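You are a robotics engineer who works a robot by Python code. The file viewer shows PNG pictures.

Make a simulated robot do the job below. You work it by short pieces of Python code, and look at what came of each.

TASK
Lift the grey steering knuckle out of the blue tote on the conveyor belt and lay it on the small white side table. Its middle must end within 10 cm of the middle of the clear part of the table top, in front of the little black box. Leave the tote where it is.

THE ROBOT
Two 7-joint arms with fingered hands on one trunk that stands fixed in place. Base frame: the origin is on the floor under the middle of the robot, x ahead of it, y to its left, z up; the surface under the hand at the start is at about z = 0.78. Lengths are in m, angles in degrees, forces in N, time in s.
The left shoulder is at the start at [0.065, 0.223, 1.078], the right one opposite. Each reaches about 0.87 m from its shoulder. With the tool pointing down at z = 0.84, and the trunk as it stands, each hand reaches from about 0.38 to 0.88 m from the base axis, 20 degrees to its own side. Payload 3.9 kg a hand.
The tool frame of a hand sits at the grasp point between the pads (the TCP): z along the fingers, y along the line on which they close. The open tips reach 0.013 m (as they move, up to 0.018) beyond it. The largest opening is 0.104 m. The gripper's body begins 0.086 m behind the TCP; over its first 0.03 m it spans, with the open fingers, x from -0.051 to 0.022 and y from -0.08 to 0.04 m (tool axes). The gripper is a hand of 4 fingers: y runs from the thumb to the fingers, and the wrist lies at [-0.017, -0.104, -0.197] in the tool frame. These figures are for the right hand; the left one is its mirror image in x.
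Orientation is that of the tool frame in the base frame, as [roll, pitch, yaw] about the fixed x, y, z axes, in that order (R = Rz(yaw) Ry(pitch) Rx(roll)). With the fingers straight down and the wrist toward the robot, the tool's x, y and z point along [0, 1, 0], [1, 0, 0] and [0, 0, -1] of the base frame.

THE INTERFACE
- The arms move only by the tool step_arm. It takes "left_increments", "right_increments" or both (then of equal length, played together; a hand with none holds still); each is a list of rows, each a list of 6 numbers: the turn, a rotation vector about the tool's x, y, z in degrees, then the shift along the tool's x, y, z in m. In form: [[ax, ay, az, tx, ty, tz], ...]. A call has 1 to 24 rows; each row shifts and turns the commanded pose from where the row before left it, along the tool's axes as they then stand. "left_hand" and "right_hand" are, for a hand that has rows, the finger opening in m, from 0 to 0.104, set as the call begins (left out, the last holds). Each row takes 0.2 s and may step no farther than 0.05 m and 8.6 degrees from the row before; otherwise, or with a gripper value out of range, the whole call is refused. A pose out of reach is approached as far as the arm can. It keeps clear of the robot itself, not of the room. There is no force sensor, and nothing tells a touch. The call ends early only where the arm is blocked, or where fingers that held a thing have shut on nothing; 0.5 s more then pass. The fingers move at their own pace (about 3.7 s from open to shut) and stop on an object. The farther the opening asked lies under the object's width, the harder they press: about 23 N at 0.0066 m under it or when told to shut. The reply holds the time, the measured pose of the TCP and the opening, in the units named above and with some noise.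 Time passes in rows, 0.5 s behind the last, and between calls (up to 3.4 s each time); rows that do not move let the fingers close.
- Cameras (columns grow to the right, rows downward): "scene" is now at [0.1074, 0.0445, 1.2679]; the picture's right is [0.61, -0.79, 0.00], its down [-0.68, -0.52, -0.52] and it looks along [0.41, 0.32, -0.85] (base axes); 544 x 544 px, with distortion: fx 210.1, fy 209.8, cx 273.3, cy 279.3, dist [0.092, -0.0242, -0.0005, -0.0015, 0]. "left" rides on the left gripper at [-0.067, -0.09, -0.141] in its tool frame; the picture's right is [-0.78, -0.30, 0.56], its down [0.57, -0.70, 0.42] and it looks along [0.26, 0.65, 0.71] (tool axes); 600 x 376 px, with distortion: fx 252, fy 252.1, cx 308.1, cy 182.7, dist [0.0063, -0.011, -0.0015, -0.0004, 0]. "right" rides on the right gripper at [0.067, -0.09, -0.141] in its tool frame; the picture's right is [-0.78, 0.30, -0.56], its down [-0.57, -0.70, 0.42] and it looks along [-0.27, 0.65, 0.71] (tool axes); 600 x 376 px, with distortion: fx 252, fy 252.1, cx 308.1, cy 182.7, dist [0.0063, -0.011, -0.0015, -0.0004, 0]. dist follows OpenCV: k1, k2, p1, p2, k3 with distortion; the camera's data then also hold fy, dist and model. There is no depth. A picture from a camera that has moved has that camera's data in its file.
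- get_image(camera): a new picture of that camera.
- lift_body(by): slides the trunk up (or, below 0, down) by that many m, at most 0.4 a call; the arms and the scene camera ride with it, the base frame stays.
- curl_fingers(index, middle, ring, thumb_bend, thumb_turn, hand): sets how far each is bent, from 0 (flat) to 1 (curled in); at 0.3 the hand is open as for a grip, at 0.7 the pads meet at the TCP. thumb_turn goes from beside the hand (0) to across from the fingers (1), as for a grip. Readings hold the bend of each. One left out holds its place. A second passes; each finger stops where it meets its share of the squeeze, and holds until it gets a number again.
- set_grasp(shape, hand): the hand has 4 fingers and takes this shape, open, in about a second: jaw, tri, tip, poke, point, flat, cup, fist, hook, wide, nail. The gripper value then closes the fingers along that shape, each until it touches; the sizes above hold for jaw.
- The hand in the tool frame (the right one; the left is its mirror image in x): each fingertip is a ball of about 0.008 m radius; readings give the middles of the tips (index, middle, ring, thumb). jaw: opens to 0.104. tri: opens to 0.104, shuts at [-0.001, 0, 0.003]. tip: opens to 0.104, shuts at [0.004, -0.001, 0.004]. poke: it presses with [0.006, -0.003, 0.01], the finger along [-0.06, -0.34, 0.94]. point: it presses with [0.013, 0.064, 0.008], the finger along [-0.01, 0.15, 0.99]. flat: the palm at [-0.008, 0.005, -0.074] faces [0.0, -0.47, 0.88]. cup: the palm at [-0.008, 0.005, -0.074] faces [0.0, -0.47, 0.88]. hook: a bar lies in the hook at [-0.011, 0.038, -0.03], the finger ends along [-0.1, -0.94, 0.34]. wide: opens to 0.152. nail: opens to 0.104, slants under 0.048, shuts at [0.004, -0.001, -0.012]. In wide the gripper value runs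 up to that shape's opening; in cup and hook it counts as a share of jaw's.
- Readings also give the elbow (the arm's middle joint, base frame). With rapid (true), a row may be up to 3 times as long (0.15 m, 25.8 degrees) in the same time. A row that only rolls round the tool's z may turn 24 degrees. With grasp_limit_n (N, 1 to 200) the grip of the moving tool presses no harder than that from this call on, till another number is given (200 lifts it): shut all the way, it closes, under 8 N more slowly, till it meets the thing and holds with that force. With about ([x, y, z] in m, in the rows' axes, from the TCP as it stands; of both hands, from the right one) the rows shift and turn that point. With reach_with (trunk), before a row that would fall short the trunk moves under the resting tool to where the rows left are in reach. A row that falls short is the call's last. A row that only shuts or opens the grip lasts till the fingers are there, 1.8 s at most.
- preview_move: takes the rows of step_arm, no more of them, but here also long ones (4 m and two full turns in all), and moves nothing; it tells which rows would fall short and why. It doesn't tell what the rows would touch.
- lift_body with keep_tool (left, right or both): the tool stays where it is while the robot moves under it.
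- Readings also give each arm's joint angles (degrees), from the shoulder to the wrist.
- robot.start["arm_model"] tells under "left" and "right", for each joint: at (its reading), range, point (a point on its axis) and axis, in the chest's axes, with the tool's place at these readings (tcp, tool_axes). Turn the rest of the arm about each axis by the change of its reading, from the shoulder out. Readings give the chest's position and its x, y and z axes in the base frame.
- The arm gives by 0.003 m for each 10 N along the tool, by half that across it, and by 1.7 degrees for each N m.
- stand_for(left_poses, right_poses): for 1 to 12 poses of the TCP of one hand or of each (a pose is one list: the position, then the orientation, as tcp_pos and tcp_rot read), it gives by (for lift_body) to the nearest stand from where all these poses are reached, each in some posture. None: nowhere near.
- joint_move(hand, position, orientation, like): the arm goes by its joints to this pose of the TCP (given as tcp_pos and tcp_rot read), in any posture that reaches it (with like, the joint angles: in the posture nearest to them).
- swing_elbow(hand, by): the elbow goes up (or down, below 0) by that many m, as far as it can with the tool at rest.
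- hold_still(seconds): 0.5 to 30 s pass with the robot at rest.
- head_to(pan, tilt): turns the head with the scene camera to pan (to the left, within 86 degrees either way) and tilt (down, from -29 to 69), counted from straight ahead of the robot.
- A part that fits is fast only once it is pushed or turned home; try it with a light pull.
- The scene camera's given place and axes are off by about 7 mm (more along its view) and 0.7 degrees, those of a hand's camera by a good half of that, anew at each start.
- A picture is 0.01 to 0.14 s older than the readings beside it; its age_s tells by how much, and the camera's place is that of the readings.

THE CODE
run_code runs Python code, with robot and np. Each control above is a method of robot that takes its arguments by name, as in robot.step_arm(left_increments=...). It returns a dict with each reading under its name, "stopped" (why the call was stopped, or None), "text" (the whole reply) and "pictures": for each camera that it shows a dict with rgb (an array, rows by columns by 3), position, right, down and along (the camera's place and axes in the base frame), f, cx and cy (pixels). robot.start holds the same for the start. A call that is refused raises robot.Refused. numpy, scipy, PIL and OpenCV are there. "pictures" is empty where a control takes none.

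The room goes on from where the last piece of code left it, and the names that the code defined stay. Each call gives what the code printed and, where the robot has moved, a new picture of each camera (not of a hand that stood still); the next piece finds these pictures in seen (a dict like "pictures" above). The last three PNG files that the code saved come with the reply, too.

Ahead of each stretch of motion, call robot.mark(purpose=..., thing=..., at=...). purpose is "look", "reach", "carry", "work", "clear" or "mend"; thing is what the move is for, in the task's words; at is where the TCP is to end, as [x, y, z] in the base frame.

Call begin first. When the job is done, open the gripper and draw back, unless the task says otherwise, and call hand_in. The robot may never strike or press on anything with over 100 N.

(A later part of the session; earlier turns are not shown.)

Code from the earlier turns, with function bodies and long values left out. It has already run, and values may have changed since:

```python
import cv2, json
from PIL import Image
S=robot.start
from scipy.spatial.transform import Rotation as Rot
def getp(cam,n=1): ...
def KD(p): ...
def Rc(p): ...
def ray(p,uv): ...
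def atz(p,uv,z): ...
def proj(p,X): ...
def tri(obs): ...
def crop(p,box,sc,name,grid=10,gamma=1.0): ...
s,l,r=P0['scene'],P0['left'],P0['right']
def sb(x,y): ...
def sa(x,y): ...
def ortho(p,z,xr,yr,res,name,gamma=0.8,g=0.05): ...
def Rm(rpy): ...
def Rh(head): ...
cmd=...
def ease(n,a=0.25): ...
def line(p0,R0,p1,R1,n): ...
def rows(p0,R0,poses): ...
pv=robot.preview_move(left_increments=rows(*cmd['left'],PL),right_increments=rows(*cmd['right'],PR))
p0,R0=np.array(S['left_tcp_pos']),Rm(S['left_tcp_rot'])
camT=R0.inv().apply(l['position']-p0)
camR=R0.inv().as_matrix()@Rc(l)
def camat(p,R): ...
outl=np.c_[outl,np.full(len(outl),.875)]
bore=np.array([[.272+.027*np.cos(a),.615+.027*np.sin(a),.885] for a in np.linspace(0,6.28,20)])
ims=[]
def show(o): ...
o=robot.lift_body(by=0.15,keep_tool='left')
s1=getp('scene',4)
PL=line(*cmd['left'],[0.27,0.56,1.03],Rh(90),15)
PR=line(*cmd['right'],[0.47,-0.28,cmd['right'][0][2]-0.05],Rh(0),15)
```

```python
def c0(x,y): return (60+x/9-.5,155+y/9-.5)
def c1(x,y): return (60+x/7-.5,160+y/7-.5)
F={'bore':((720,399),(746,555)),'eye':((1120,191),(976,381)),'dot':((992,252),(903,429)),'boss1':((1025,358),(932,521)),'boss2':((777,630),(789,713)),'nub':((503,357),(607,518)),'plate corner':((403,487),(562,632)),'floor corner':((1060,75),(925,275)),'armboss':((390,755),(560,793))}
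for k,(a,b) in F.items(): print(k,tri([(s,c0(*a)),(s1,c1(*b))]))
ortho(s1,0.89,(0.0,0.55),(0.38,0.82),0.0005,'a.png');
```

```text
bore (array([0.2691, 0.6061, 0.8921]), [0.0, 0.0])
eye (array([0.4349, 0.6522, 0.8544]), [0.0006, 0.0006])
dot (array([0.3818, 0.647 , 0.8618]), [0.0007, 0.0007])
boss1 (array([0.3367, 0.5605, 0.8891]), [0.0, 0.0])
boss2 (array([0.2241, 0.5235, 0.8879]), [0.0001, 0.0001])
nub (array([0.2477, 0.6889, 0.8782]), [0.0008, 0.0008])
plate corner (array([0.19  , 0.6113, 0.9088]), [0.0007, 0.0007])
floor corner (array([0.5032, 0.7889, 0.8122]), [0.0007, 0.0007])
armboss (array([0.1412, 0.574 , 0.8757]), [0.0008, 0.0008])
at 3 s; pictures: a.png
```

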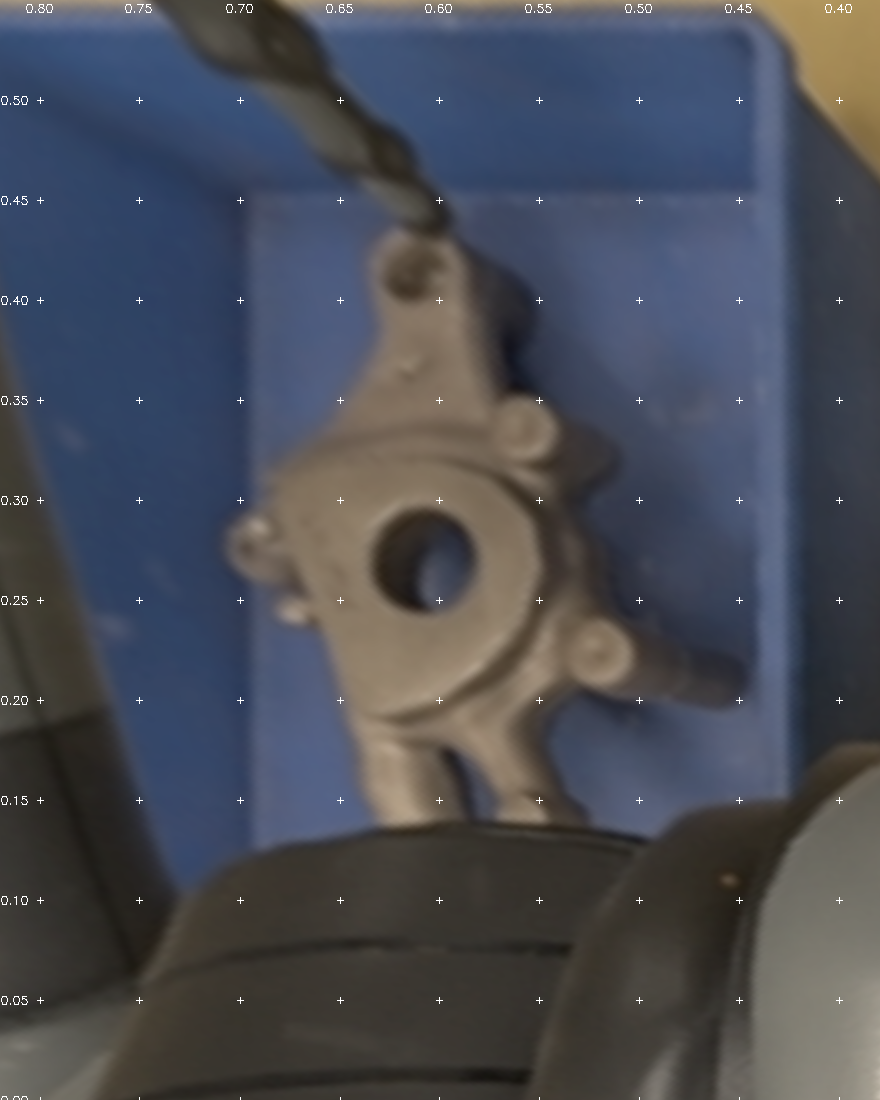

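```python
def go(left=None,right=None,**kw):
    a={}
    for h,P in (('left',left),('right',right)):
        if P is not None: a[h+'_increments']=rows(*cmd[h],P)
    o=robot.step_arm(**a,**kw)
    for h,P in (('left',left),('right',right)):
        if P is not None: cmd[h]=[np.array(P[-1][0]),P[-1][1]]
    show(o); return o
PL=line(*cmd['left'],[0.28,0.575,1.02],Rh(90),15)
PR=line(*cmd['right'],[0.47,-0.26,cmd['right'][0][2]],Rh(0),15)
pv=robot.preview_move(left_increments=rows(*cmd['left'],PL),right_increments=rows(*cmd['right'],PR))['text'];print(pv)
if pv.startswith('every row'):
    robot.mark(purpose='reach',thing='grey steering knuckle',at=[0.28,0.575,1.02])
    o=go(PL,PR)
    l2=getp('left',4); s2=getp('scene',4)
    crop(l2,(240,80,560,340),4,'a.png',20,0.8)
    ortho(l2,0.89,(0.0,0.55),(0.38,0.82),0.0005,'b.png');
```

```text
every row is in reach
left fingertips at the last pose, as now bent (base frame): [[0.292, 0.634, 1.019], [0.269, 0.635, 1.018], [0.245, 0.635, 1.022], [0.281, 0.515, 1.021]]
right fingertips at the last pose, as now bent (base frame): [[0.529, -0.247, 1.195], [0.53, -0.27, 1.194], [0.53, -0.294, 1.198], [0.41, -0.259, 1.197]]
{'stopped': None, 'clock': 6.2, 'left_tcp_pos': [0.281, 0.5744, 1.0211], 'left_tcp_rot': [179.9, 0.2, 180.0], 'left_finger_gap': 0.1036, 'left_shape': 'jaw', 'left_bend': [0.3, 0.3, 0.3, 0.3, 0.98], 'left_fingertips': [[-0.012, 0.0587, 0.0035], [0.0111, 0.0599, 0.0043], [0.0353, 0.0597, 0.0006], [-0.0009, -0.0603, 0.0012]], 'left_joint angles': [-32.7, 47.1, 34.9, 136.0, 23.5, -111.3, 82.8], 'left_elbow': [-0.0518, 0.4376, 1.0703], 'right_tcp_pos': [0.4706, -0.2596, 1.1981], 'right_tcp_rot': [-180.0, 0.0, 90.1], 'right_finger_gap': 0.1035, 'right_shape': 'jaw', 'right_bend': [0.3, 0.3, 0.3, 0.3, 0.98], 'right_fingertips':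 [[0.0117, 0.0594, 0.0022], [-0.0105, 0.0597, 0.0048], [-0.0354, 0.0598, 0.0001], [0.0001, -0.0602, 0.0009]], 'right_joint angles': [74.4, 109.7, -51.3, 120.4, -83.3, 69.6, -143.9], 'right_elbow': [0.1067, -0.4921, 1.3436], "left joints allow a turn about the tool's z of": [270.0, -70.0], "right joints allow a turn about the tool's z of": [320.0, -20.0], 'trunk travel left (down, up)': [-0.68, 0.26], 'chest position': [0.0, 0.0002, 1.2282], 'head pan, tilt': [37.8, 58.7]}
at 6 s; pictures: scene, right, left, a.png, b.png
```

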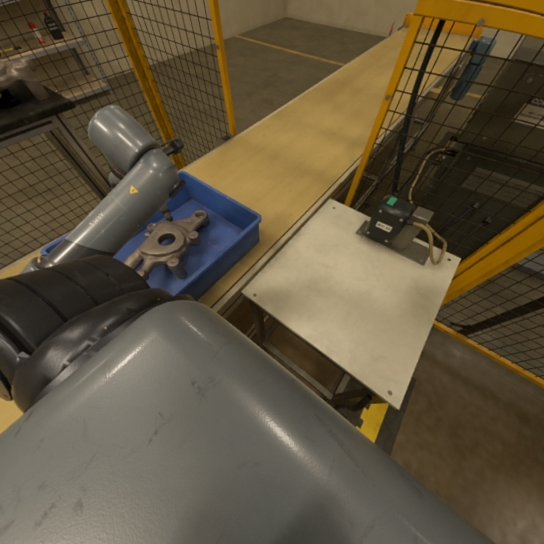

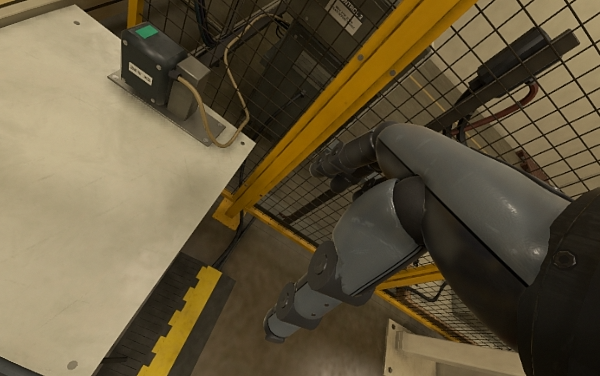

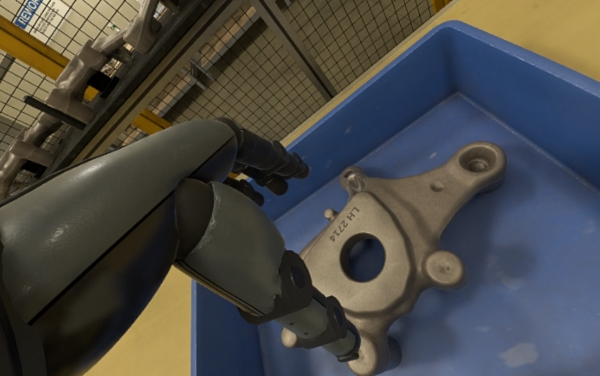

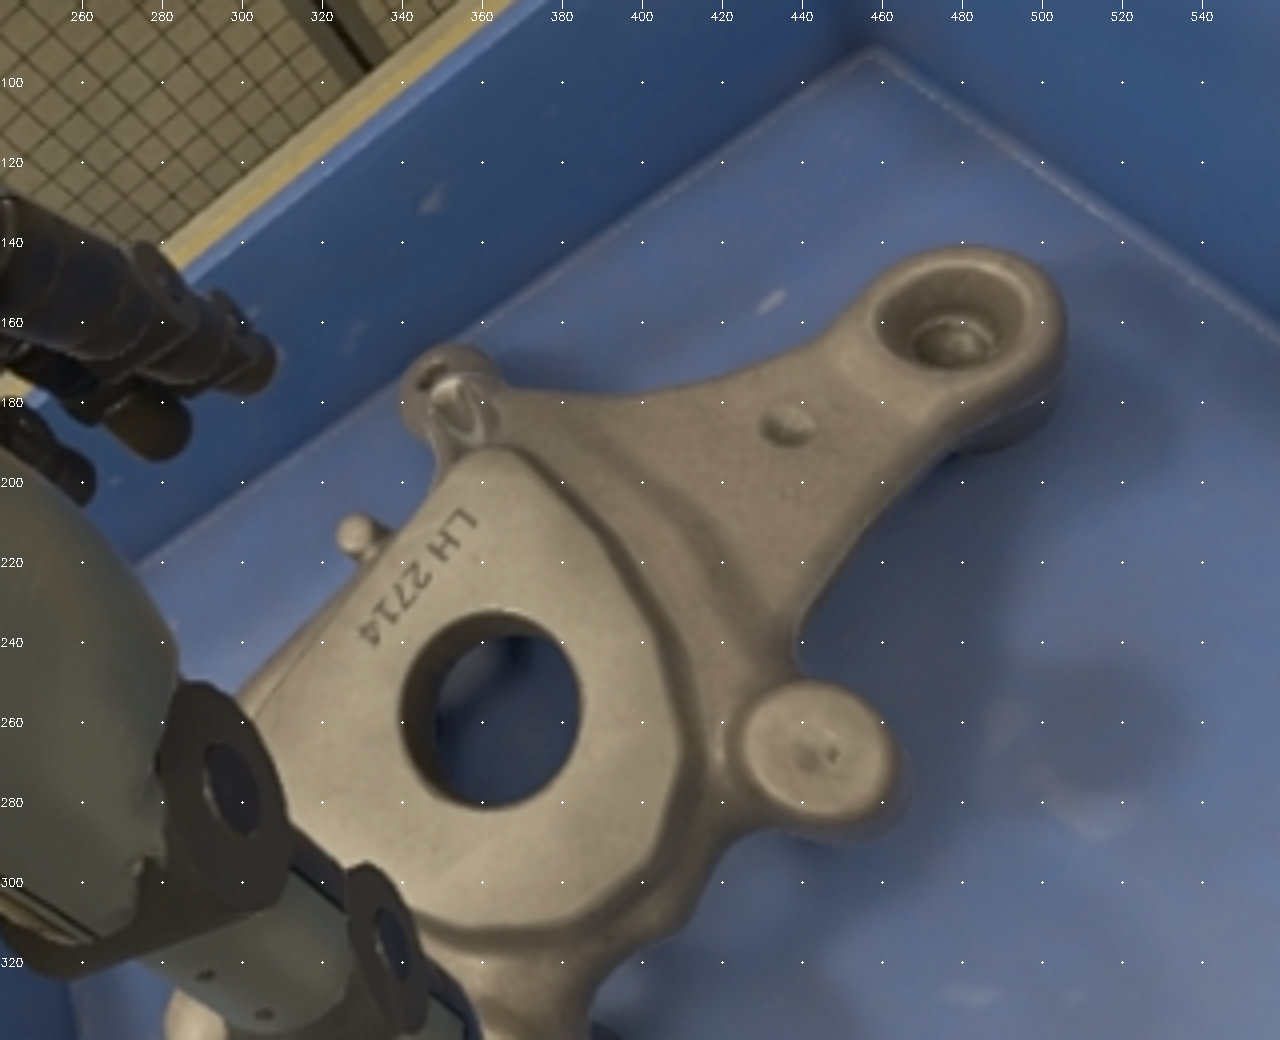

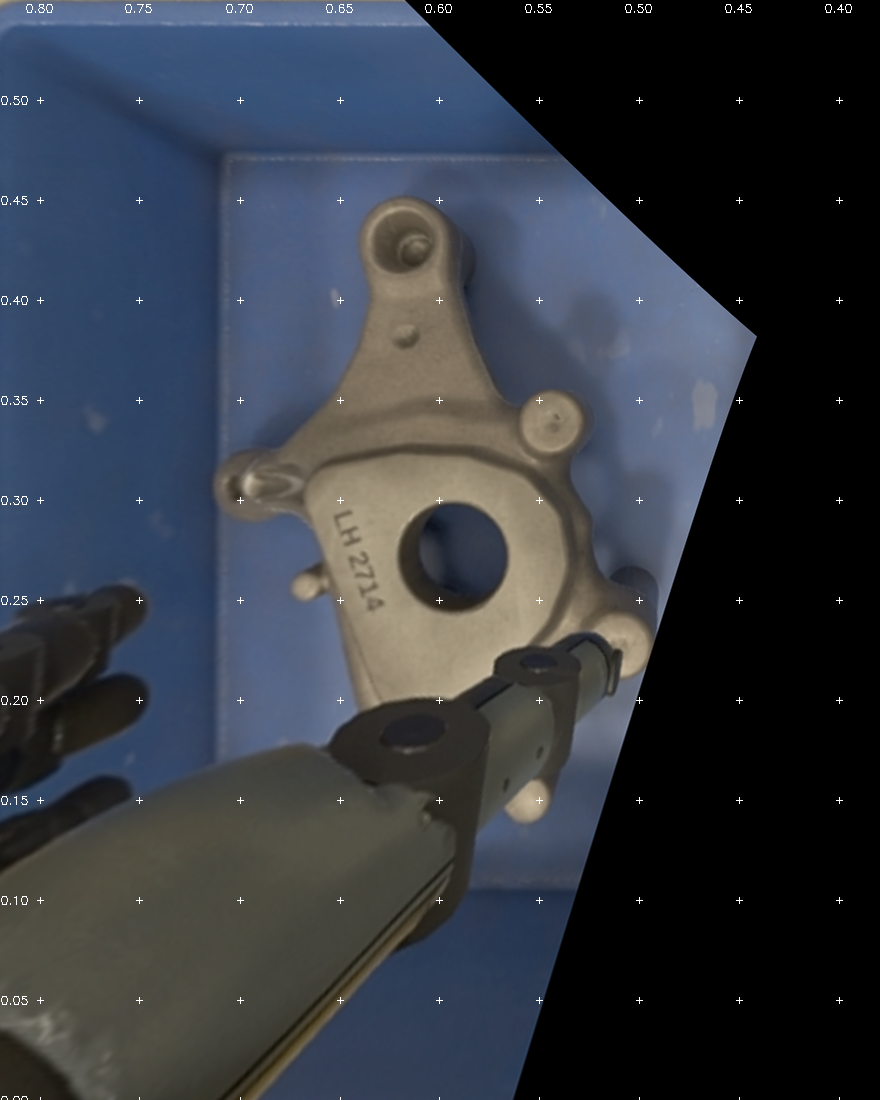

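```python
r2=getp('right',4)
Rt=Rm(o['left_tcp_rot']);pt=np.array(o['left_tcp_pos'])
print(proj(l2,pt+Rt.apply(o['left_fingertips'])))
crop(l2,(230,140,400,376),5,'a.png',10,0.6)
crop(s2,(115,190,225,290),10,'b.png',10,0.7)
def blob(p,uv,w=5):
    g=p['rgb'].astype(float).mean(2);x,y=int(round(uv[0])),int(round(uv[1]))
    a=g[y-w:y+w+1,x-w:x+w+1];m=np.clip(np.median(a)-a-8,0,None);yy,xx=np.mgrid[y-w:y+w+1,x-w:x+w+1]
    return (round((m*xx).sum()/m.sum(),2),round((m*yy).sum()/m.sum(),2))
for nm,p,pts in [('s',s,[(344,174),(250,270),(426,388),(487,229)]),('s2',s2,[(334,208),(255,295),(390,392),(449,260)]),('r2',r2,[(77,23),(242,143),(72,365)]),('r',r,[(223.5,77)]),('l',l,[(363.7,74.3)])]:
    print(nm,[blob(p,q,4 if nm[0]=='s' else 7) for q in pts])
```

```text
[[301.1734668  170.14064091]
 [281.28424728 184.99849148]
 [258.63205204 198.83111577]
 [343.38310167 323.41661291]]
s [(np.float64(344.0), np.float64(174.16)), (np.float64(250.24), np.float64(270.19)), (np.float64(425.51), np.float64(388.37)), (np.float64(486.51), np.float64(228.81))]
s2 [(np.float64(333.44), np.float64(207.5)), (np.float64(254.07), np.float64(295.26)), (np.float64(389.48), np.float64(392.43)), (np.float64(448.64), np.float64(259.26))]
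r2 [(np.float64(76.39), np.float64(22.63)), (np.float64(241.42), np.float64(139.46)), (np.float64(71.8), np.float64(364.88))]
r [(np.float64(223.61), np.float64(76.96))]
l [(np.float64(363.66), np.float64(74.45))]
at 6 s; pictures: a.png, b.png
```

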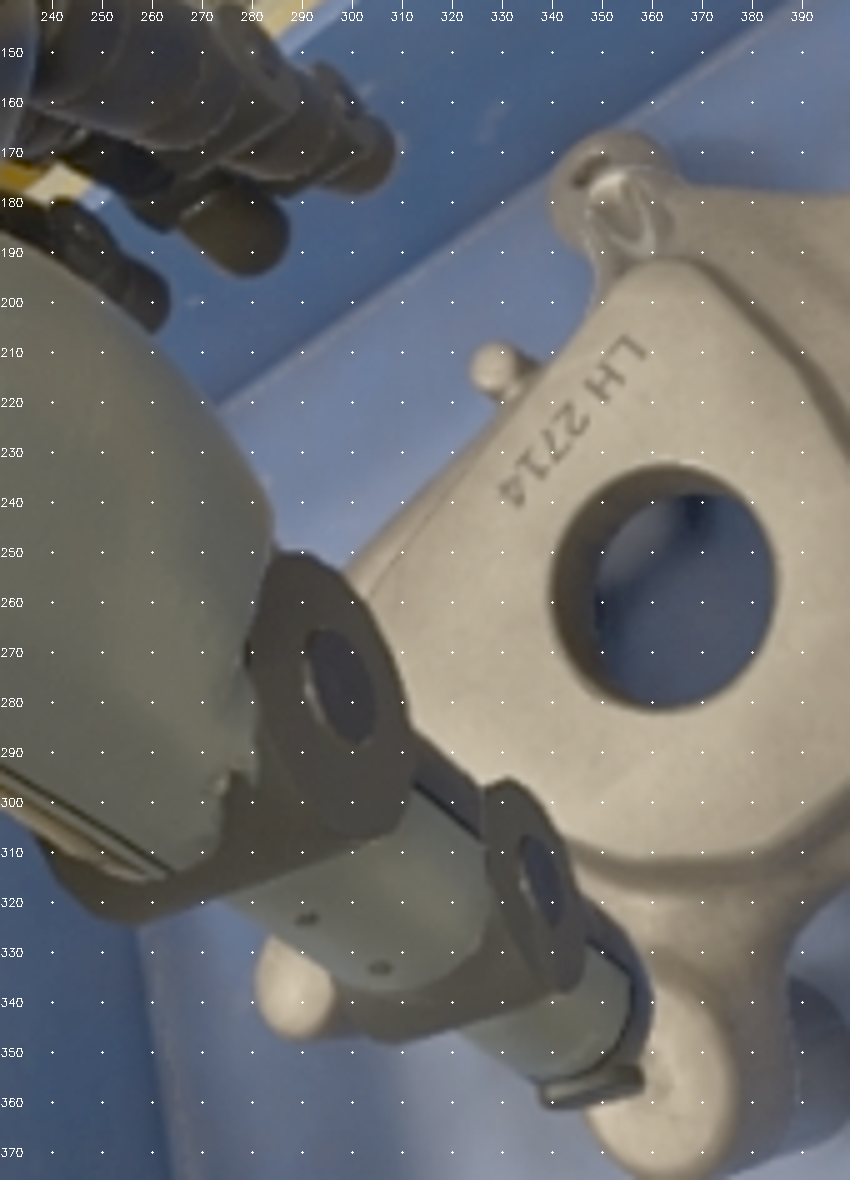

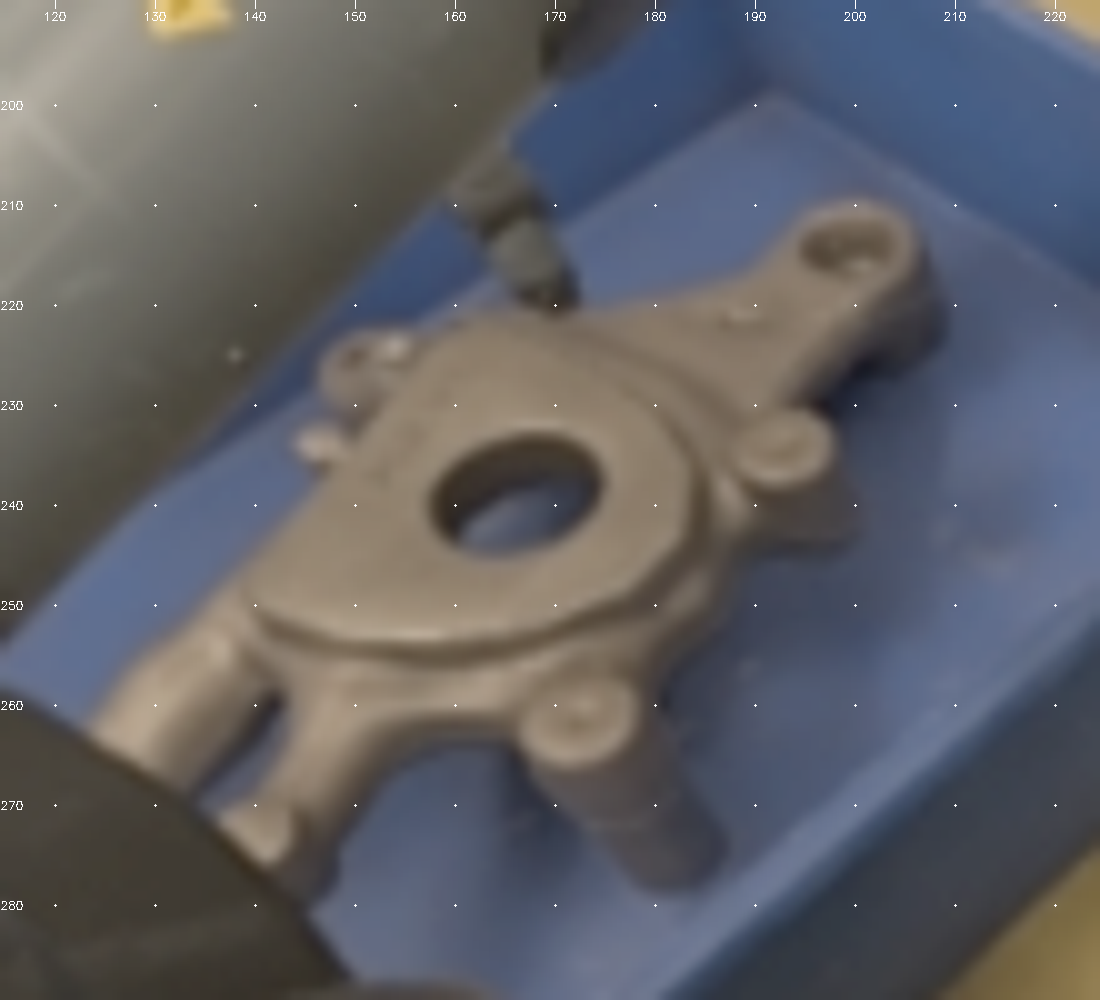

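```python
from scipy.optimize import least_squares
def c2(x,y): return (115+x/10-.5,190+y/10-.5)
V={'s':(s,0),'s1':(s1,0),'s2':(s2,0),'l':(l,1),'l2':(l2,1),'r':(r,2),'r2':(r2,2)}
OB={
'bore':{'s':c0(720,399),'s1':c1(746,555),'s2':c2(517,492),'l2':(362.2,256.3)},
'eye':{'s':c0(1120,191),'s1':c1(976,381),'s2':c2(849,246),'l':(268,331),'l2':(477,158.5)},
'dot':{'s':c0(992,250),'s1':c1(903,427),'l':(275,369),'l2':(436.5,186)},
'boss1':{'s':c0(1025,358),'s1':c1(932,521),'s2':c2(785,445),'l2':(444,267)},
'boss2':{'s':c0(777,630),'s1':c1(789,713),'s2':c2(579,718),'l2':(360,355)},
'nub':{'s':c0(503,355),'s1':c1(607,518),'s2':c2(318,441),'l2':(328.5,213)},
'armboss':{'s':c0(390,755),'l2':(289,336)},
'floor':{'s':c0(1060,75),'s1':c1(925,275),'s2':c2(773,93),'l':(224,321),'l2':(458.5,92)},
'spot':{'s':c0(545,72),'s1':c1(613,316),'l2':(347.5,129.5)},
'FL':{'s':(344,174.16),'s2':(333.44,207.5),'r2':(76.39,22.63),'r':(223.61,76.96),'l':(363.66,74.45)},
'NL':{'s':(250.24,270.19),'s2':(254.3,295.1),'l':(592,299)},
'NR':{'s':(425.51,388.37),'s2':(389.48,392.43),'r2':(71.8,364.88)},
'FR':{'s':(486.51,228.81),'s2':(448.64,259.4),'r2':blob(r2,(242,143),4)},
'cNL':{'s':sb(58,548),'l':(563,336.5)},
'cFL':{'s':sb(478,139),'l':(341.5,79),'r':(217,55.5)},
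'pfl':{'l':(439,42),'r':(261.5,136)},
}
names=list(OB)
def adj(p,e):
    q=dict(p);M=Rc(p);q['position']=np.array(p['position'])+M@e[:3];M=M@Rot.from_rotvec(e[3:]).as_matrix()
    q.update(right=M[:,0],down=M[:,1],along=M[:,2]);return q
X0=np.array([tri([(V[v][0],uv) for v,uv in OB[n].items()])[0] for n in names])
sig=np.array([[.005,.005,.008]+[np.radians(.5)]*3,[.003,.003,.004]+[np.radians(.3)]*3,[.003,.003,.004]+[np.radians(.3)]*3])
def res(x):
    E=x[:18].reshape(3,6);X=x[18:].reshape(-1,3);out=list((E/sig).ravel())
    C={v:adj(p,E[i]) for v,(p,i) in V.items()}
    for n,Xn in zip(names,X):
        for v,uv in OB[n].items(): out+=list((proj(C[v],Xn)[0]-uv)/(0.4 if v[0]=='s' else 0.8))
    return np.array(out)
sol=least_squares(res,np.r_[np.zeros(18),X0.ravel()],loss='soft_l1',x_scale=0.005)
E=sol.x[:18].reshape(3,6);XX=dict(zip(names,sol.x[18:].reshape(-1,3)))
np.set_printoptions(precision=4,suppress=True)
print(E[:,:3],np.degrees(E[:,3:]),np.sqrt(np.mean(sol.fun**2)))
C={v:adj(p,E[i]) for v,(p,i) in V.items()}
for n in names: print(n,XX[n],{v:(proj(C[v],XX[n])[0]-uv).round(1).tolist() for v,uv in OB[n].items()})
print(proj(C['l2'],pt+Rt.apply(o['left_fingertips'])),proj(C['s2'],pt+Rt.apply(o['left_fingertips'])))
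```

```text
[[-0.0001  0.0001  0.0019]
 [-0.0008 -0.0015  0.0108]
 [ 0.0003  0.0004 -0.0021]] [[-0.3514  0.3259  0.131 ]
 [ 0.0335 -0.2018 -0.2437]
 [ 0.0009 -0.1032  0.0916]] 0.49903274685530397
bore [0.2708 0.6002 0.8884] {'s': [0.1, -0.0], 's1': [0.1, -0.1], 's2': [0.0, 0.1], 'l2': [-0.4, -0.1]}
eye [0.4365 0.6463 0.849 ] {'s': [-0.1, 0.1], 's1': [0.2, -0.1], 's2': [-0.2, -0.1], 'l': [-0.1, -1.9], 'l2': [-0.4, 0.4]}
dot [0.3829 0.6389 0.859 ] {'s': [0.4, -0.1], 's1': [-0.1, 0.2], 'l': [-0.2, 1.9], 'l2': [0.6, -0.3]}
boss1 [0.337  0.5527 0.887 ] {'s': [0.1, -0.1], 's1': [0.1, 0.0], 's2': [-0.2, 0.1], 'l2': [0.0, -0.0]}
boss2 [0.2255 0.5189 0.8844] {'s': [-0.1, 0.1], 's1': [-0.0, -0.1], 's2': [-0.1, 0.0], 'l2': [0.4, 0.1]}
nub [0.2501 0.6828 0.8741] {'s': [0.4, -0.0], 's1': [-0.1, -0.0], 's2': [-0.1, -0.0], 'l2': [-0.4, -0.0]}
armboss [0.1421 0.5667 0.8745] {'s': [-0.1, -0.0], 'l2': [0.3, 0.1]}
floor [0.5029 0.7781 0.8089] {'s': [-0.2, -0.1], 's1': [0.2, -0.0], 's2': [0.1, 0.1], 'l': [0.4, -0.5], 'l2': [-0.5, -0.1]}
spot [0.3365 0.7882 0.8788] {'s': [-0.2, -0.0], 's1': [0.2, 0.1], 'l2': [0.2, -0.1]}
FL [0.8616 0.2893 0.7799] {'s': [-0.0, 0.1], 's2': [0.0, 0.1], 'r2': [-0.1, -0.3], 'r': [0.3, -0.0], 'l': [-0.1, 0.1]}
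NL [0.3248 0.2892 0.779 ] {'s': [0.0, 0.2], 's2': [0.0, -0.3], 'l': [0.0, 0.1]}
NR [ 0.324  -0.1723  0.7804] {'s': [-0.1, -0.1], 's2': [0.1, 0.1], 'r2': [-0.0, 0.0]}
FR [ 0.8576 -0.1711  0.7828] {'s': [-0.0, -0.1], 's2': [0.0, 0.0], 'r2': [0.0, 0.2]}
cNL [0.3071 0.334  0.7782] {'s': [-0.1, 0.0], 'l': [0.0, -0.1]}
cFL [0.9036 0.3335 0.7811] {'s': [0.1, -0.1], 'l': [0.0, 0.2], 'r': [-0.2, 0.1]}
pfl [0.7794 0.1483 0.7846] {'l': [-0.0, -0.0], 'r': [-0.0, 0.0]}
[[302.698  171.4015]
 [281.719  186.8833]
 [257.903  201.2644]
 [348.0992 338.4667]] [[143.482  195.9121]
 [135.8579 200.3308]
 [126.8573 203.9157]
 [169.3174 217.2842]]
at 6 s; pictures: none, as the robot has not moved
```

```python
def cl(x,y): return (240+x/4-.5,80+y/4-.5)
def cl5(x,y): return (230+x/5-.5,140+y/5-.5)
def onplane(p,uv,P,n):
    o_,d=ray(p,uv);return o_+d*((P-o_)@n)/(d@n)
# bore rim points
rimL=[cl5(*q) for q in [(668,464),(720,478),(760,520),(777,580),(765,645),(720,696),(660,712),(600,696),(560,650),(549,590),(565,525),(610,480)]]
rimS=[c0(*q) for q in [(620,412),(640,375),(690,348),(750,339),(800,352),(820,383),(805,420),(760,448),(690,460),(640,447)]]
rimS2=[c2(*q) for q in [(430,503),(445,468),(490,438),(540,429),(585,443),(604,478),(590,515),(545,548),(490,556),(448,540)]]
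def rb(x):
    P=x[:3];n=np.array([x[3],x[4],1]);n/=np.linalg.norm(n)
    return np.array([np.linalg.norm(onplane(C[v],uv,P,n)-P)-x[5] for v,L in (('l2',rimL),('s',rimS),('s2',rimS2)) for uv in L])
b=least_squares(rb,[.27,.6,.889,0,0,.027]);print(b.x,np.abs(b.fun).max())
print('plate far corner',tri([(C['l2'],cl(492,449)),(C['s2'],c2(490,314)),(C['s'],c0(680,230))]))
print('text L',tri([(C['l2'],cl(463,520)),(C['s'],c0(642,292))]))
print('text 4',tri([(C['l2'],cl(370,637)),(C['s'],c0(560,375)),(C['s2'],c2(382,472))]))
print('lug hole',tri([(C['l2'],cl(432,377)),(C['s2'],c2(353,357))]))
print('boss2 foot',tri([(C['l2'],(390,353)),(C['s2'],c2(675,850))]))
a=ortho(C['l2'],0.888,(0.15,0.40),(0.48,0.73),0.0003,'a.png',g=0.02)
a=ortho(C['s2'],0.888,(0.15,0.40),(0.48,0.73),0.0003,'b.png',g=0.02)
a=ortho(C['s'],0.888,(0.15,0.40),(0.48,0.73),0.0003,'c.png',g=0.02)
```

```text
[0.2707 0.6003 0.8888 0.0134 0.0192 0.0269] 0.0014289201645105894
plate far corner (array([0.3104, 0.6661, 0.893 ]), [0.002, 0.0043, 0.0029])
text L (array([0.2873, 0.6579, 0.8858]), [0.0017, 0.0017])
text 4 (array([0.2483, 0.6354, 0.8926]), [0.0008, 0.0007, 0.0012])
lug hole (array([0.294 , 0.7534, 0.8338]), [0.0009, 0.0009])
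boss2 foot (array([0.2273, 0.5169, 0.8091]), [0.0015, 0.0015])
at 6 s; pictures: a.png, b.png, c.png
```

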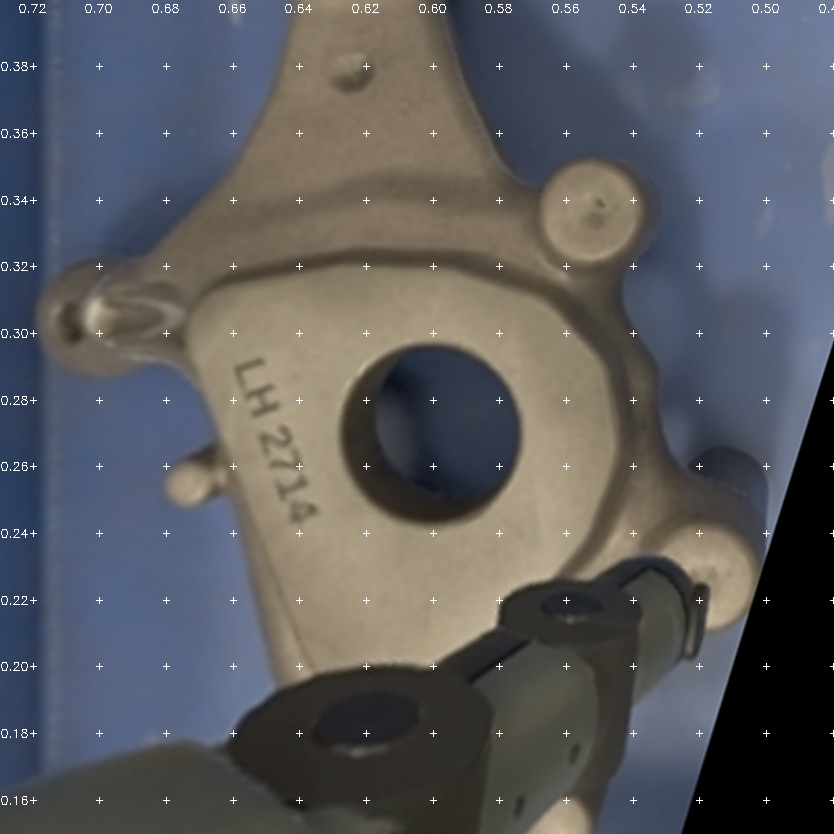

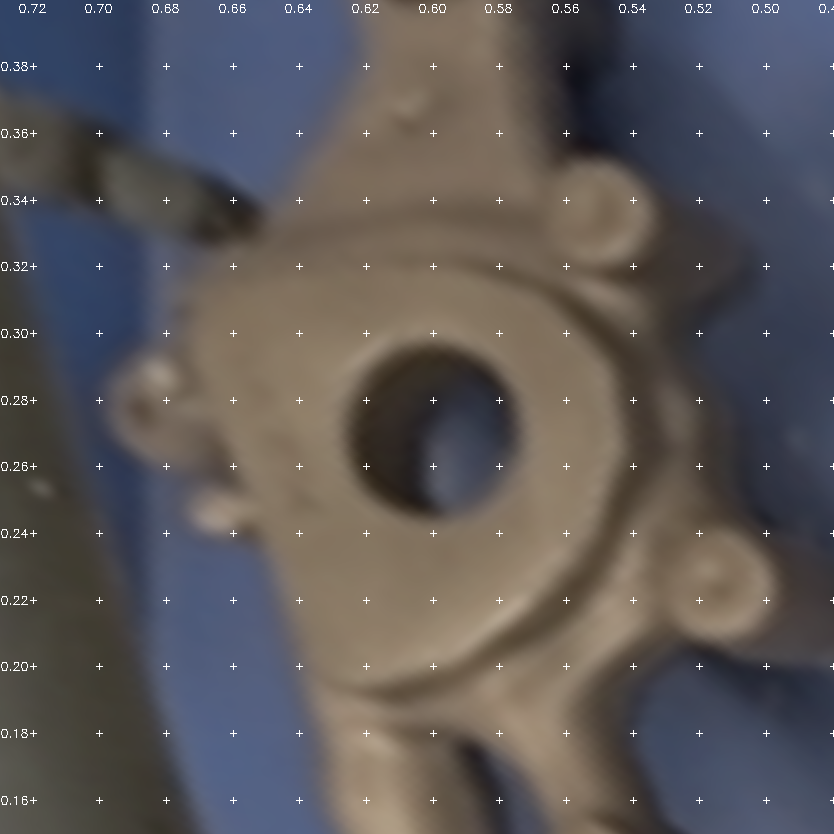

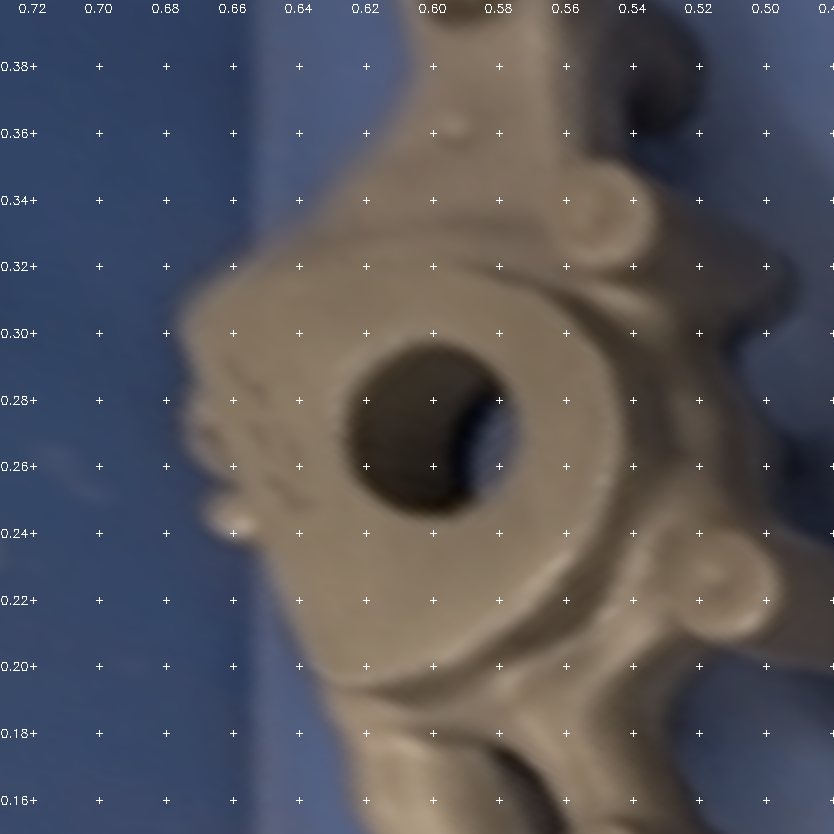

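```python
def tool0(X): return R0.inv().apply(X-p0)
for nm,obs in {'thumb distal disc':[(C['l'],(337,315)),(C['s1'],c1(1047,305)),(C['s'],sa(786,180))],'thumb mid disc':[(C['l'],(297,277)),(C['s1'],c1(1055,212)),(C['s'],sa(785,57))]}.items():
    X,e=tri(obs);print(nm,tool0(X),e)
def side(p,pT,RT,x,name,yr=(-0.11,0.11),zr=(-0.15,0.05),res=0.00025,gamma=0.55):
    ys=np.arange(*yr,res);zs=np.arange(*zr,res);Y,Z=np.meshgrid(ys,zs)
    Pn=pT+RT.apply(np.stack([np.full_like(Y,x),Y,Z],-1).reshape(-1,3))
    uv=proj(p,Pn).astype(np.float32).reshape(*Y.shape,2)
    im=cv2.remap((255*(p['rgb']/255.)**gamma).astype(np.uint8),uv[...,0],uv[...,1],cv2.INTER_CUBIC)
    for gy in np.arange(-.1,.11,.02):
        i=int((gy-yr[0])/res);cv2.putText(im,'%.2f'%gy,(i-15,12),0,0.4,(255,255,255),1)
        for gz in np.arange(-.14,zr[1],.02):
            j=int((gz-zr[0])/res);cv2.drawMarker(im,(i,j),(255,255,255),0,7,1);cv2.putText(im,'%.2f'%gz,(0,j+4),0,0.4,(255,255,255),1)
    Image.fromarray(im).save(name)
side(C['s'],p0,R0,-0.008,'a.png');side(C['s1'],p0,R0,-0.008,'b.png');side(C['l'],p0,R0,-0.012,'c.png')
```

```text
thumb distal disc [-0.0093 -0.0538 -0.0178] [0.0008, 0.001, 0.0008]
thumb mid disc [-0.0155 -0.0435 -0.0523] [0.0003, 0.0006, 0.0003]
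at 6 s; pictures: a.png, b.png, c.png
```

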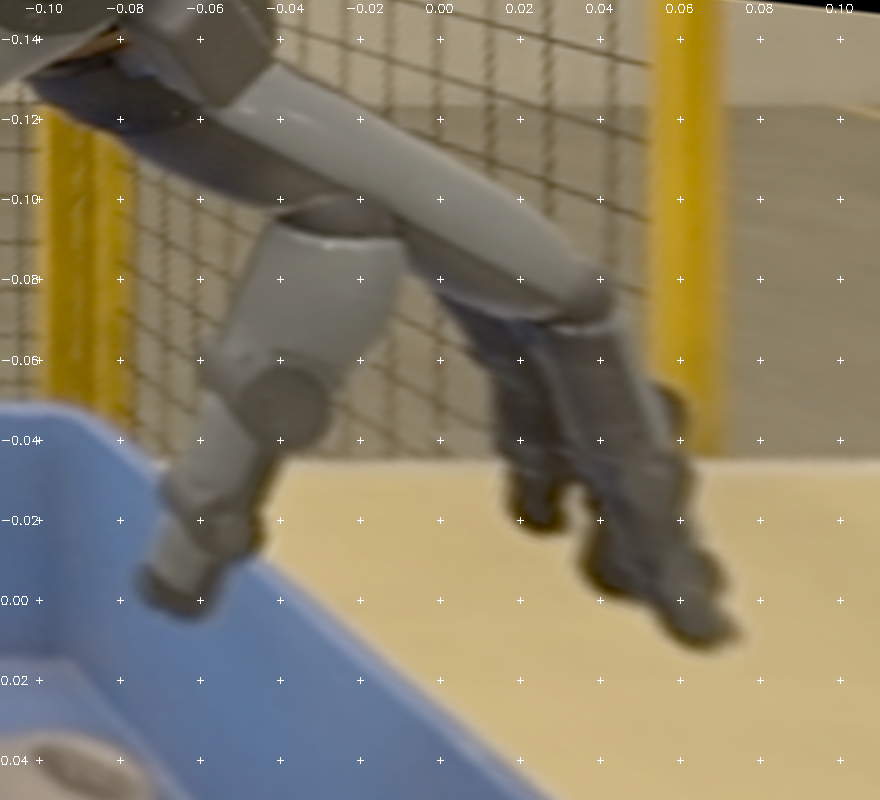

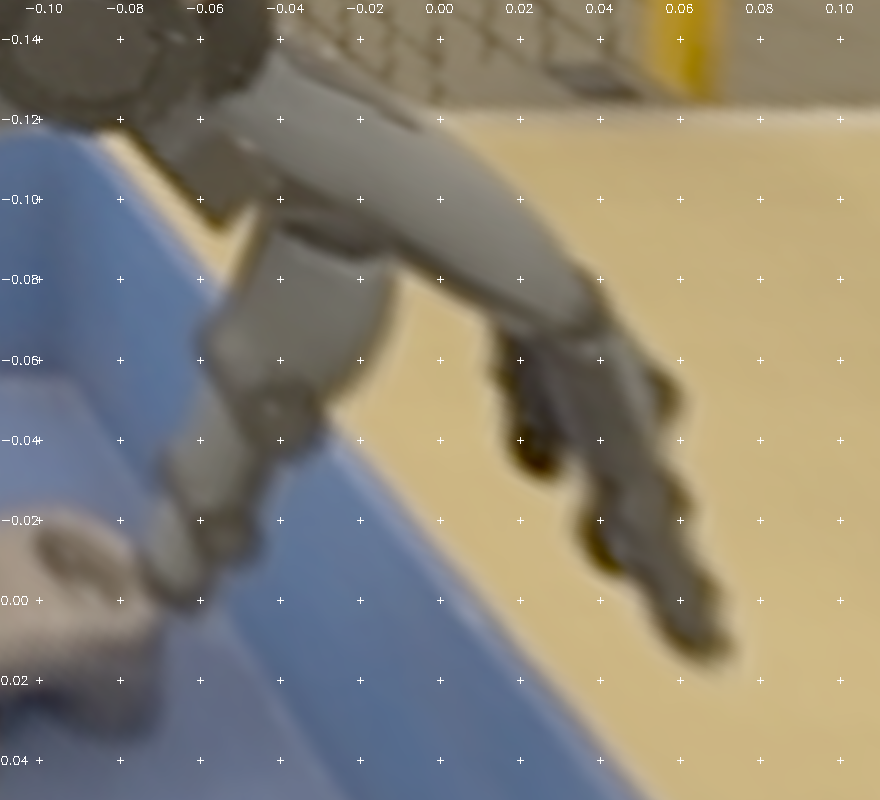

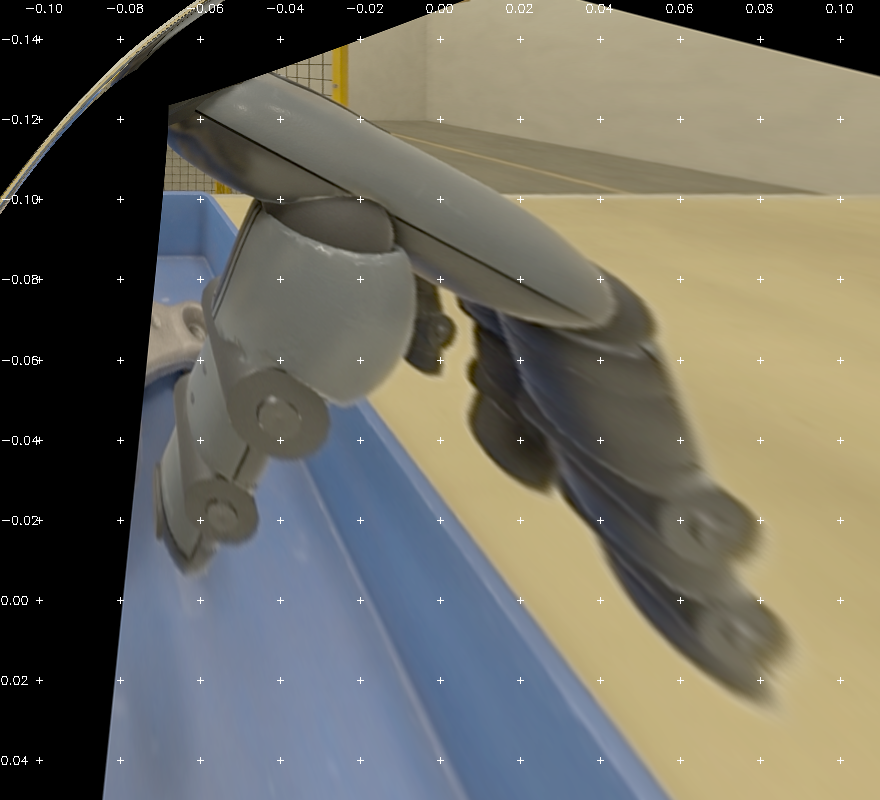

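```python
robot.mark(purpose='reach',thing='grey steering knuckle',at=[0.254,0.652,0.99])
PL=line(*cmd['left'],[0.254,0.652,0.99],Rh(108),7)
o=go(PL)
l3=getp('left',5); s3=getp('scene',4)
C['l3']=adj(l3,E[1]);C['s3']=adj(s3,E[0])
crop(l3,(260,130,560,376),4,'a.png',20,0.8)
ortho(C['l3'],0.888,(0.15,0.40),(0.52,0.77),0.0003,'b.png',g=0.02);
```

```text
{'stopped': None, 'clock': 8.0, 'left_tcp_pos': [0.2552, 0.652, 0.9926], 'left_tcp_rot': [-179.9, 0.4, -161.9], 'left_finger_gap': 0.1039, 'left_shape': 'jaw', 'left_bend': [0.3, 0.3, 0.3, 0.3, 0.98], 'left_fingertips': [[-0.012, 0.0587, 0.0035], [0.0111, 0.0599, 0.0043], [0.0353, 0.0597, 0.0006], [-0.0009, -0.0603, 0.0012]], 'left_joint angles': [-29.9, 47.6, 35.8, 120.3, 20.8, -110.5, 89.3], 'left_elbow': [-0.0378, 0.4411, 1.0615], 'right_tcp_pos': [0.4698, -0.2596, 1.1981], 'right_tcp_rot': [-180.0, 0.0, 90.1], 'right_finger_gap': 0.1035, 'right_shape': 'jaw', 'right_bend': [0.3, 0.3, 0.3, 0.3, 0.98], 'right_fingertips': [[0.0117, 0.0594, 0.0022], [-0.0105, 0.0597, 0.0048], [-0.0354, 0.0598, 0.0001], [0.0001, -0.0602, 0.0009]], 'right_joint angles': [74.4, 109.9, -51.3, 120.4, -83.2, 69.6, -143.9], 'right_elbow': [0.1071, -0.4904, 1.342], "left joints allow a turn about the tool's z of": [260.0, -70.0], 'trunk travel left (down, up)': [-0.68, 0.26], 'chest position': [0.0, 0.0002, 1.2277], 'head pan, tilt': [37.8, 58.7]}
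at 8 s; pictures: scene, left, a.png, b.png
```

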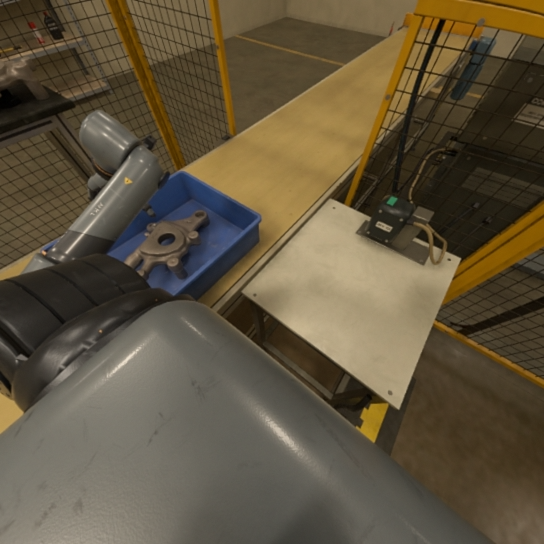

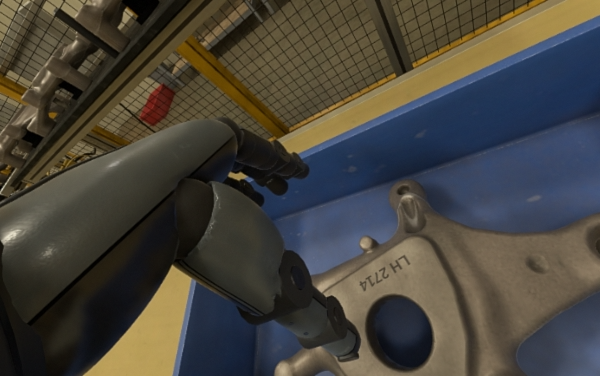

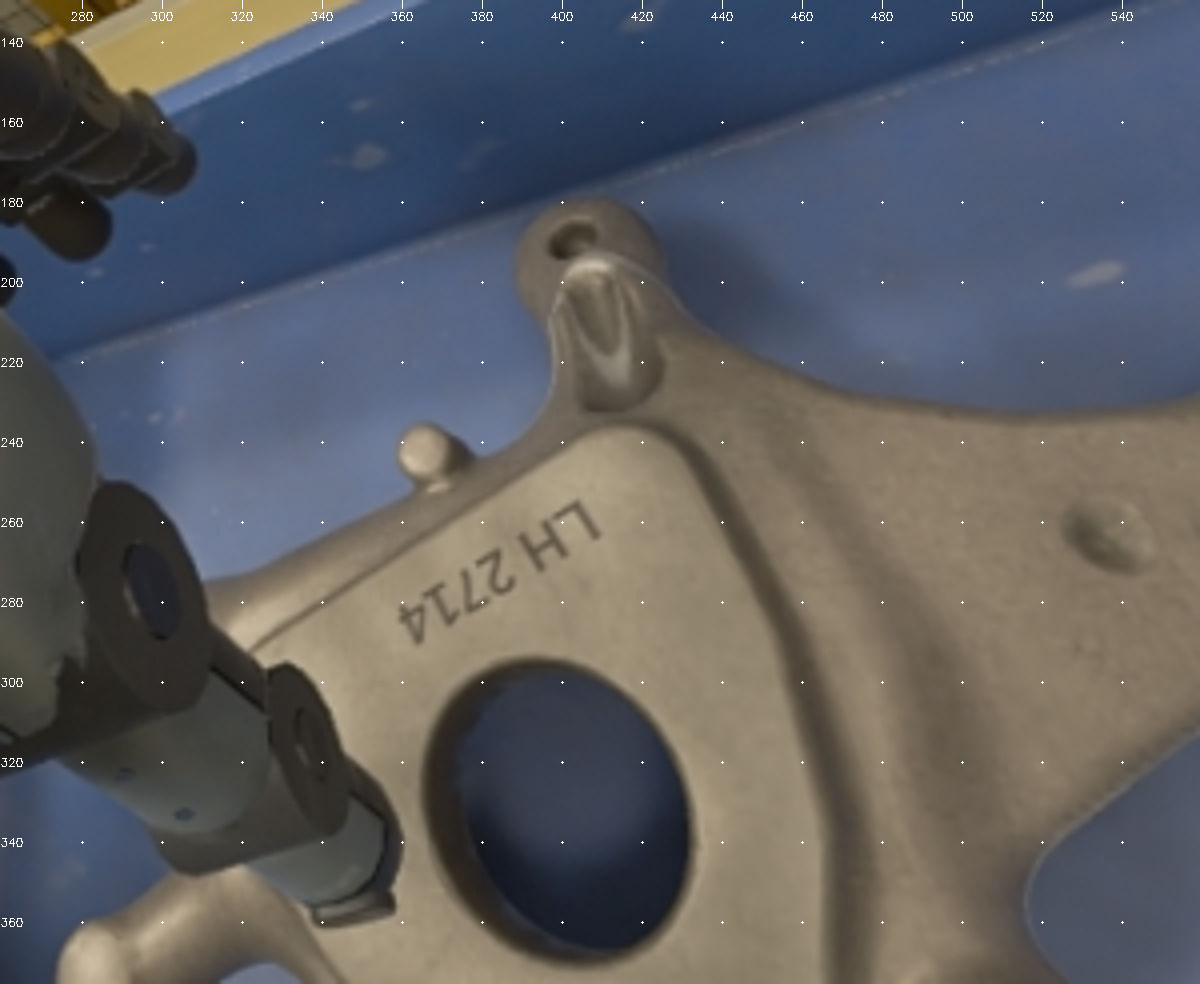

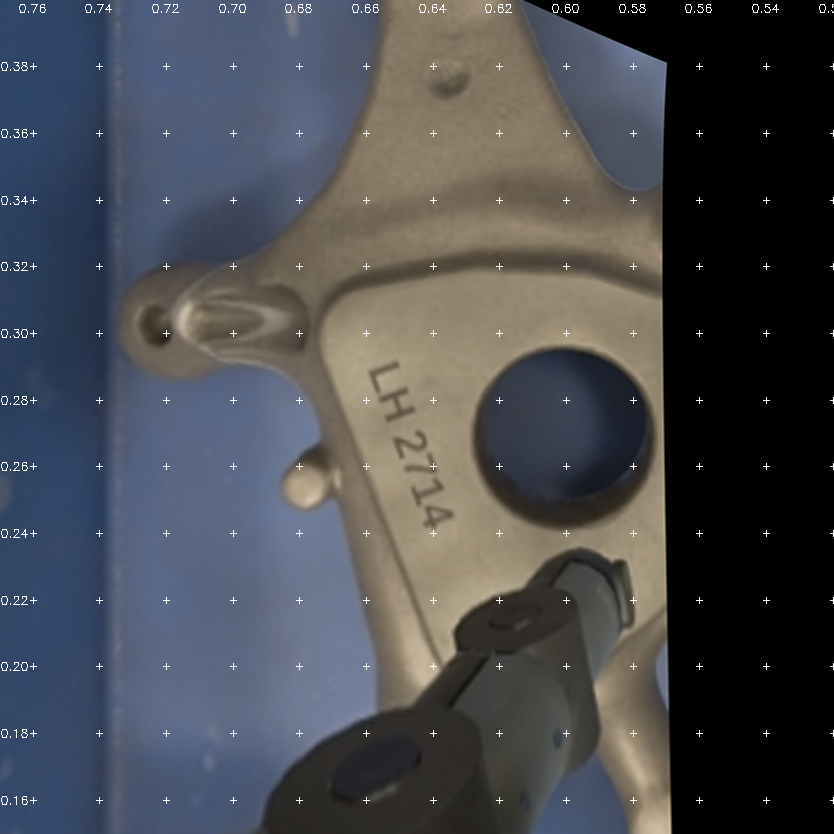

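```python
print('rim',tri([(C['s'],sa(1130,365)),(C['l'],(361,181))]),tri([(C['s'],sa(660,122)),(C['l'],(166,312)),(C['l2'],(447,23))]))
cmd['left'][0]=cmd['left'][0]+np.array([0.001,-0.0003,0.0018])
B=np.array([0.2703,0.6005,0.8885]);H=104.5;u=np.array([np.cos(np.radians(H)),np.sin(np.radians(H)),0])
G=B+0.056*u;G[2]=0.857;print(G)
robot.mark(purpose='reach',thing='grey steering knuckle',at=G.tolist())
o=go(line(*cmd['left'],G,Rh(H),10))
l4=getp('left',4); s4=getp('scene',4);C['l4']=adj(l4,E[1]);C['s4']=adj(s4,E[0])
crop(l4,(200,100,500,376),4,'a.png',20,0.7)
crop(s4,(105,180,225,290),8,'b.png',10,0.7)
```

```text
rim (array([0.5085, 0.4092, 0.9212]), [0.0006, 0.0006]) (array([0.5152, 0.7938, 0.9164]), [0.0027, 0.0031, 0.0008])
[0.2563 0.6547 0.857 ]
{'stopped': None, 'clock': 10.3, 'left_tcp_pos': [0.2564, 0.655, 0.8573], 'left_tcp_rot': [-179.9, -0.1, -165.6], 'left_finger_gap': 0.1039, 'left_shape': 'jaw', 'left_bend': [0.3, 0.3, 0.3, 0.3, 0.98], 'left_fingertips': [[-0.012, 0.0587, 0.0035], [0.0111, 0.0599, 0.0043], [0.0353, 0.0597, 0.0006], [-0.0009, -0.0603, 0.0012]], 'left_joint angles': [-32.3, 41.7, 21.5, 110.0, 11.7, -90.9, 93.9], 'left_elbow': [-0.0567, 0.4153, 1.044], 'right_tcp_pos': [0.4702, -0.2594, 1.1979], 'right_tcp_rot': [-180.0, 0.0, 90.1], 'right_finger_gap': 0.1035, 'right_shape': 'jaw', 'right_bend': [0.3, 0.3, 0.3, 0.3, 0.98], 'right_fingertips': [[0.0117, 0.0594, 0.0022], [-0.0105, 0.0597, 0.0048], [-0.0354, 0.0598, 0.0001], [0.0001, -0.0602, 0.0009]], 'right_joint angles': [74.3, 109.8, -51.3, 120.5, -83.3, 69.5, -143.9], 'right_elbow': [0.1067, -0.4918, 1.3447], "left joints allow a turn about the tool's z of": [80.0, -70.0], 'trunk travel left (down, up)': [-0.68, 0.26], 'chest position': [0.0002, 0.0003, 1.2282], 'head pan, tilt': [37.8, 58.7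]}
at 10 s; pictures: scene, left, a.png, b.png
```

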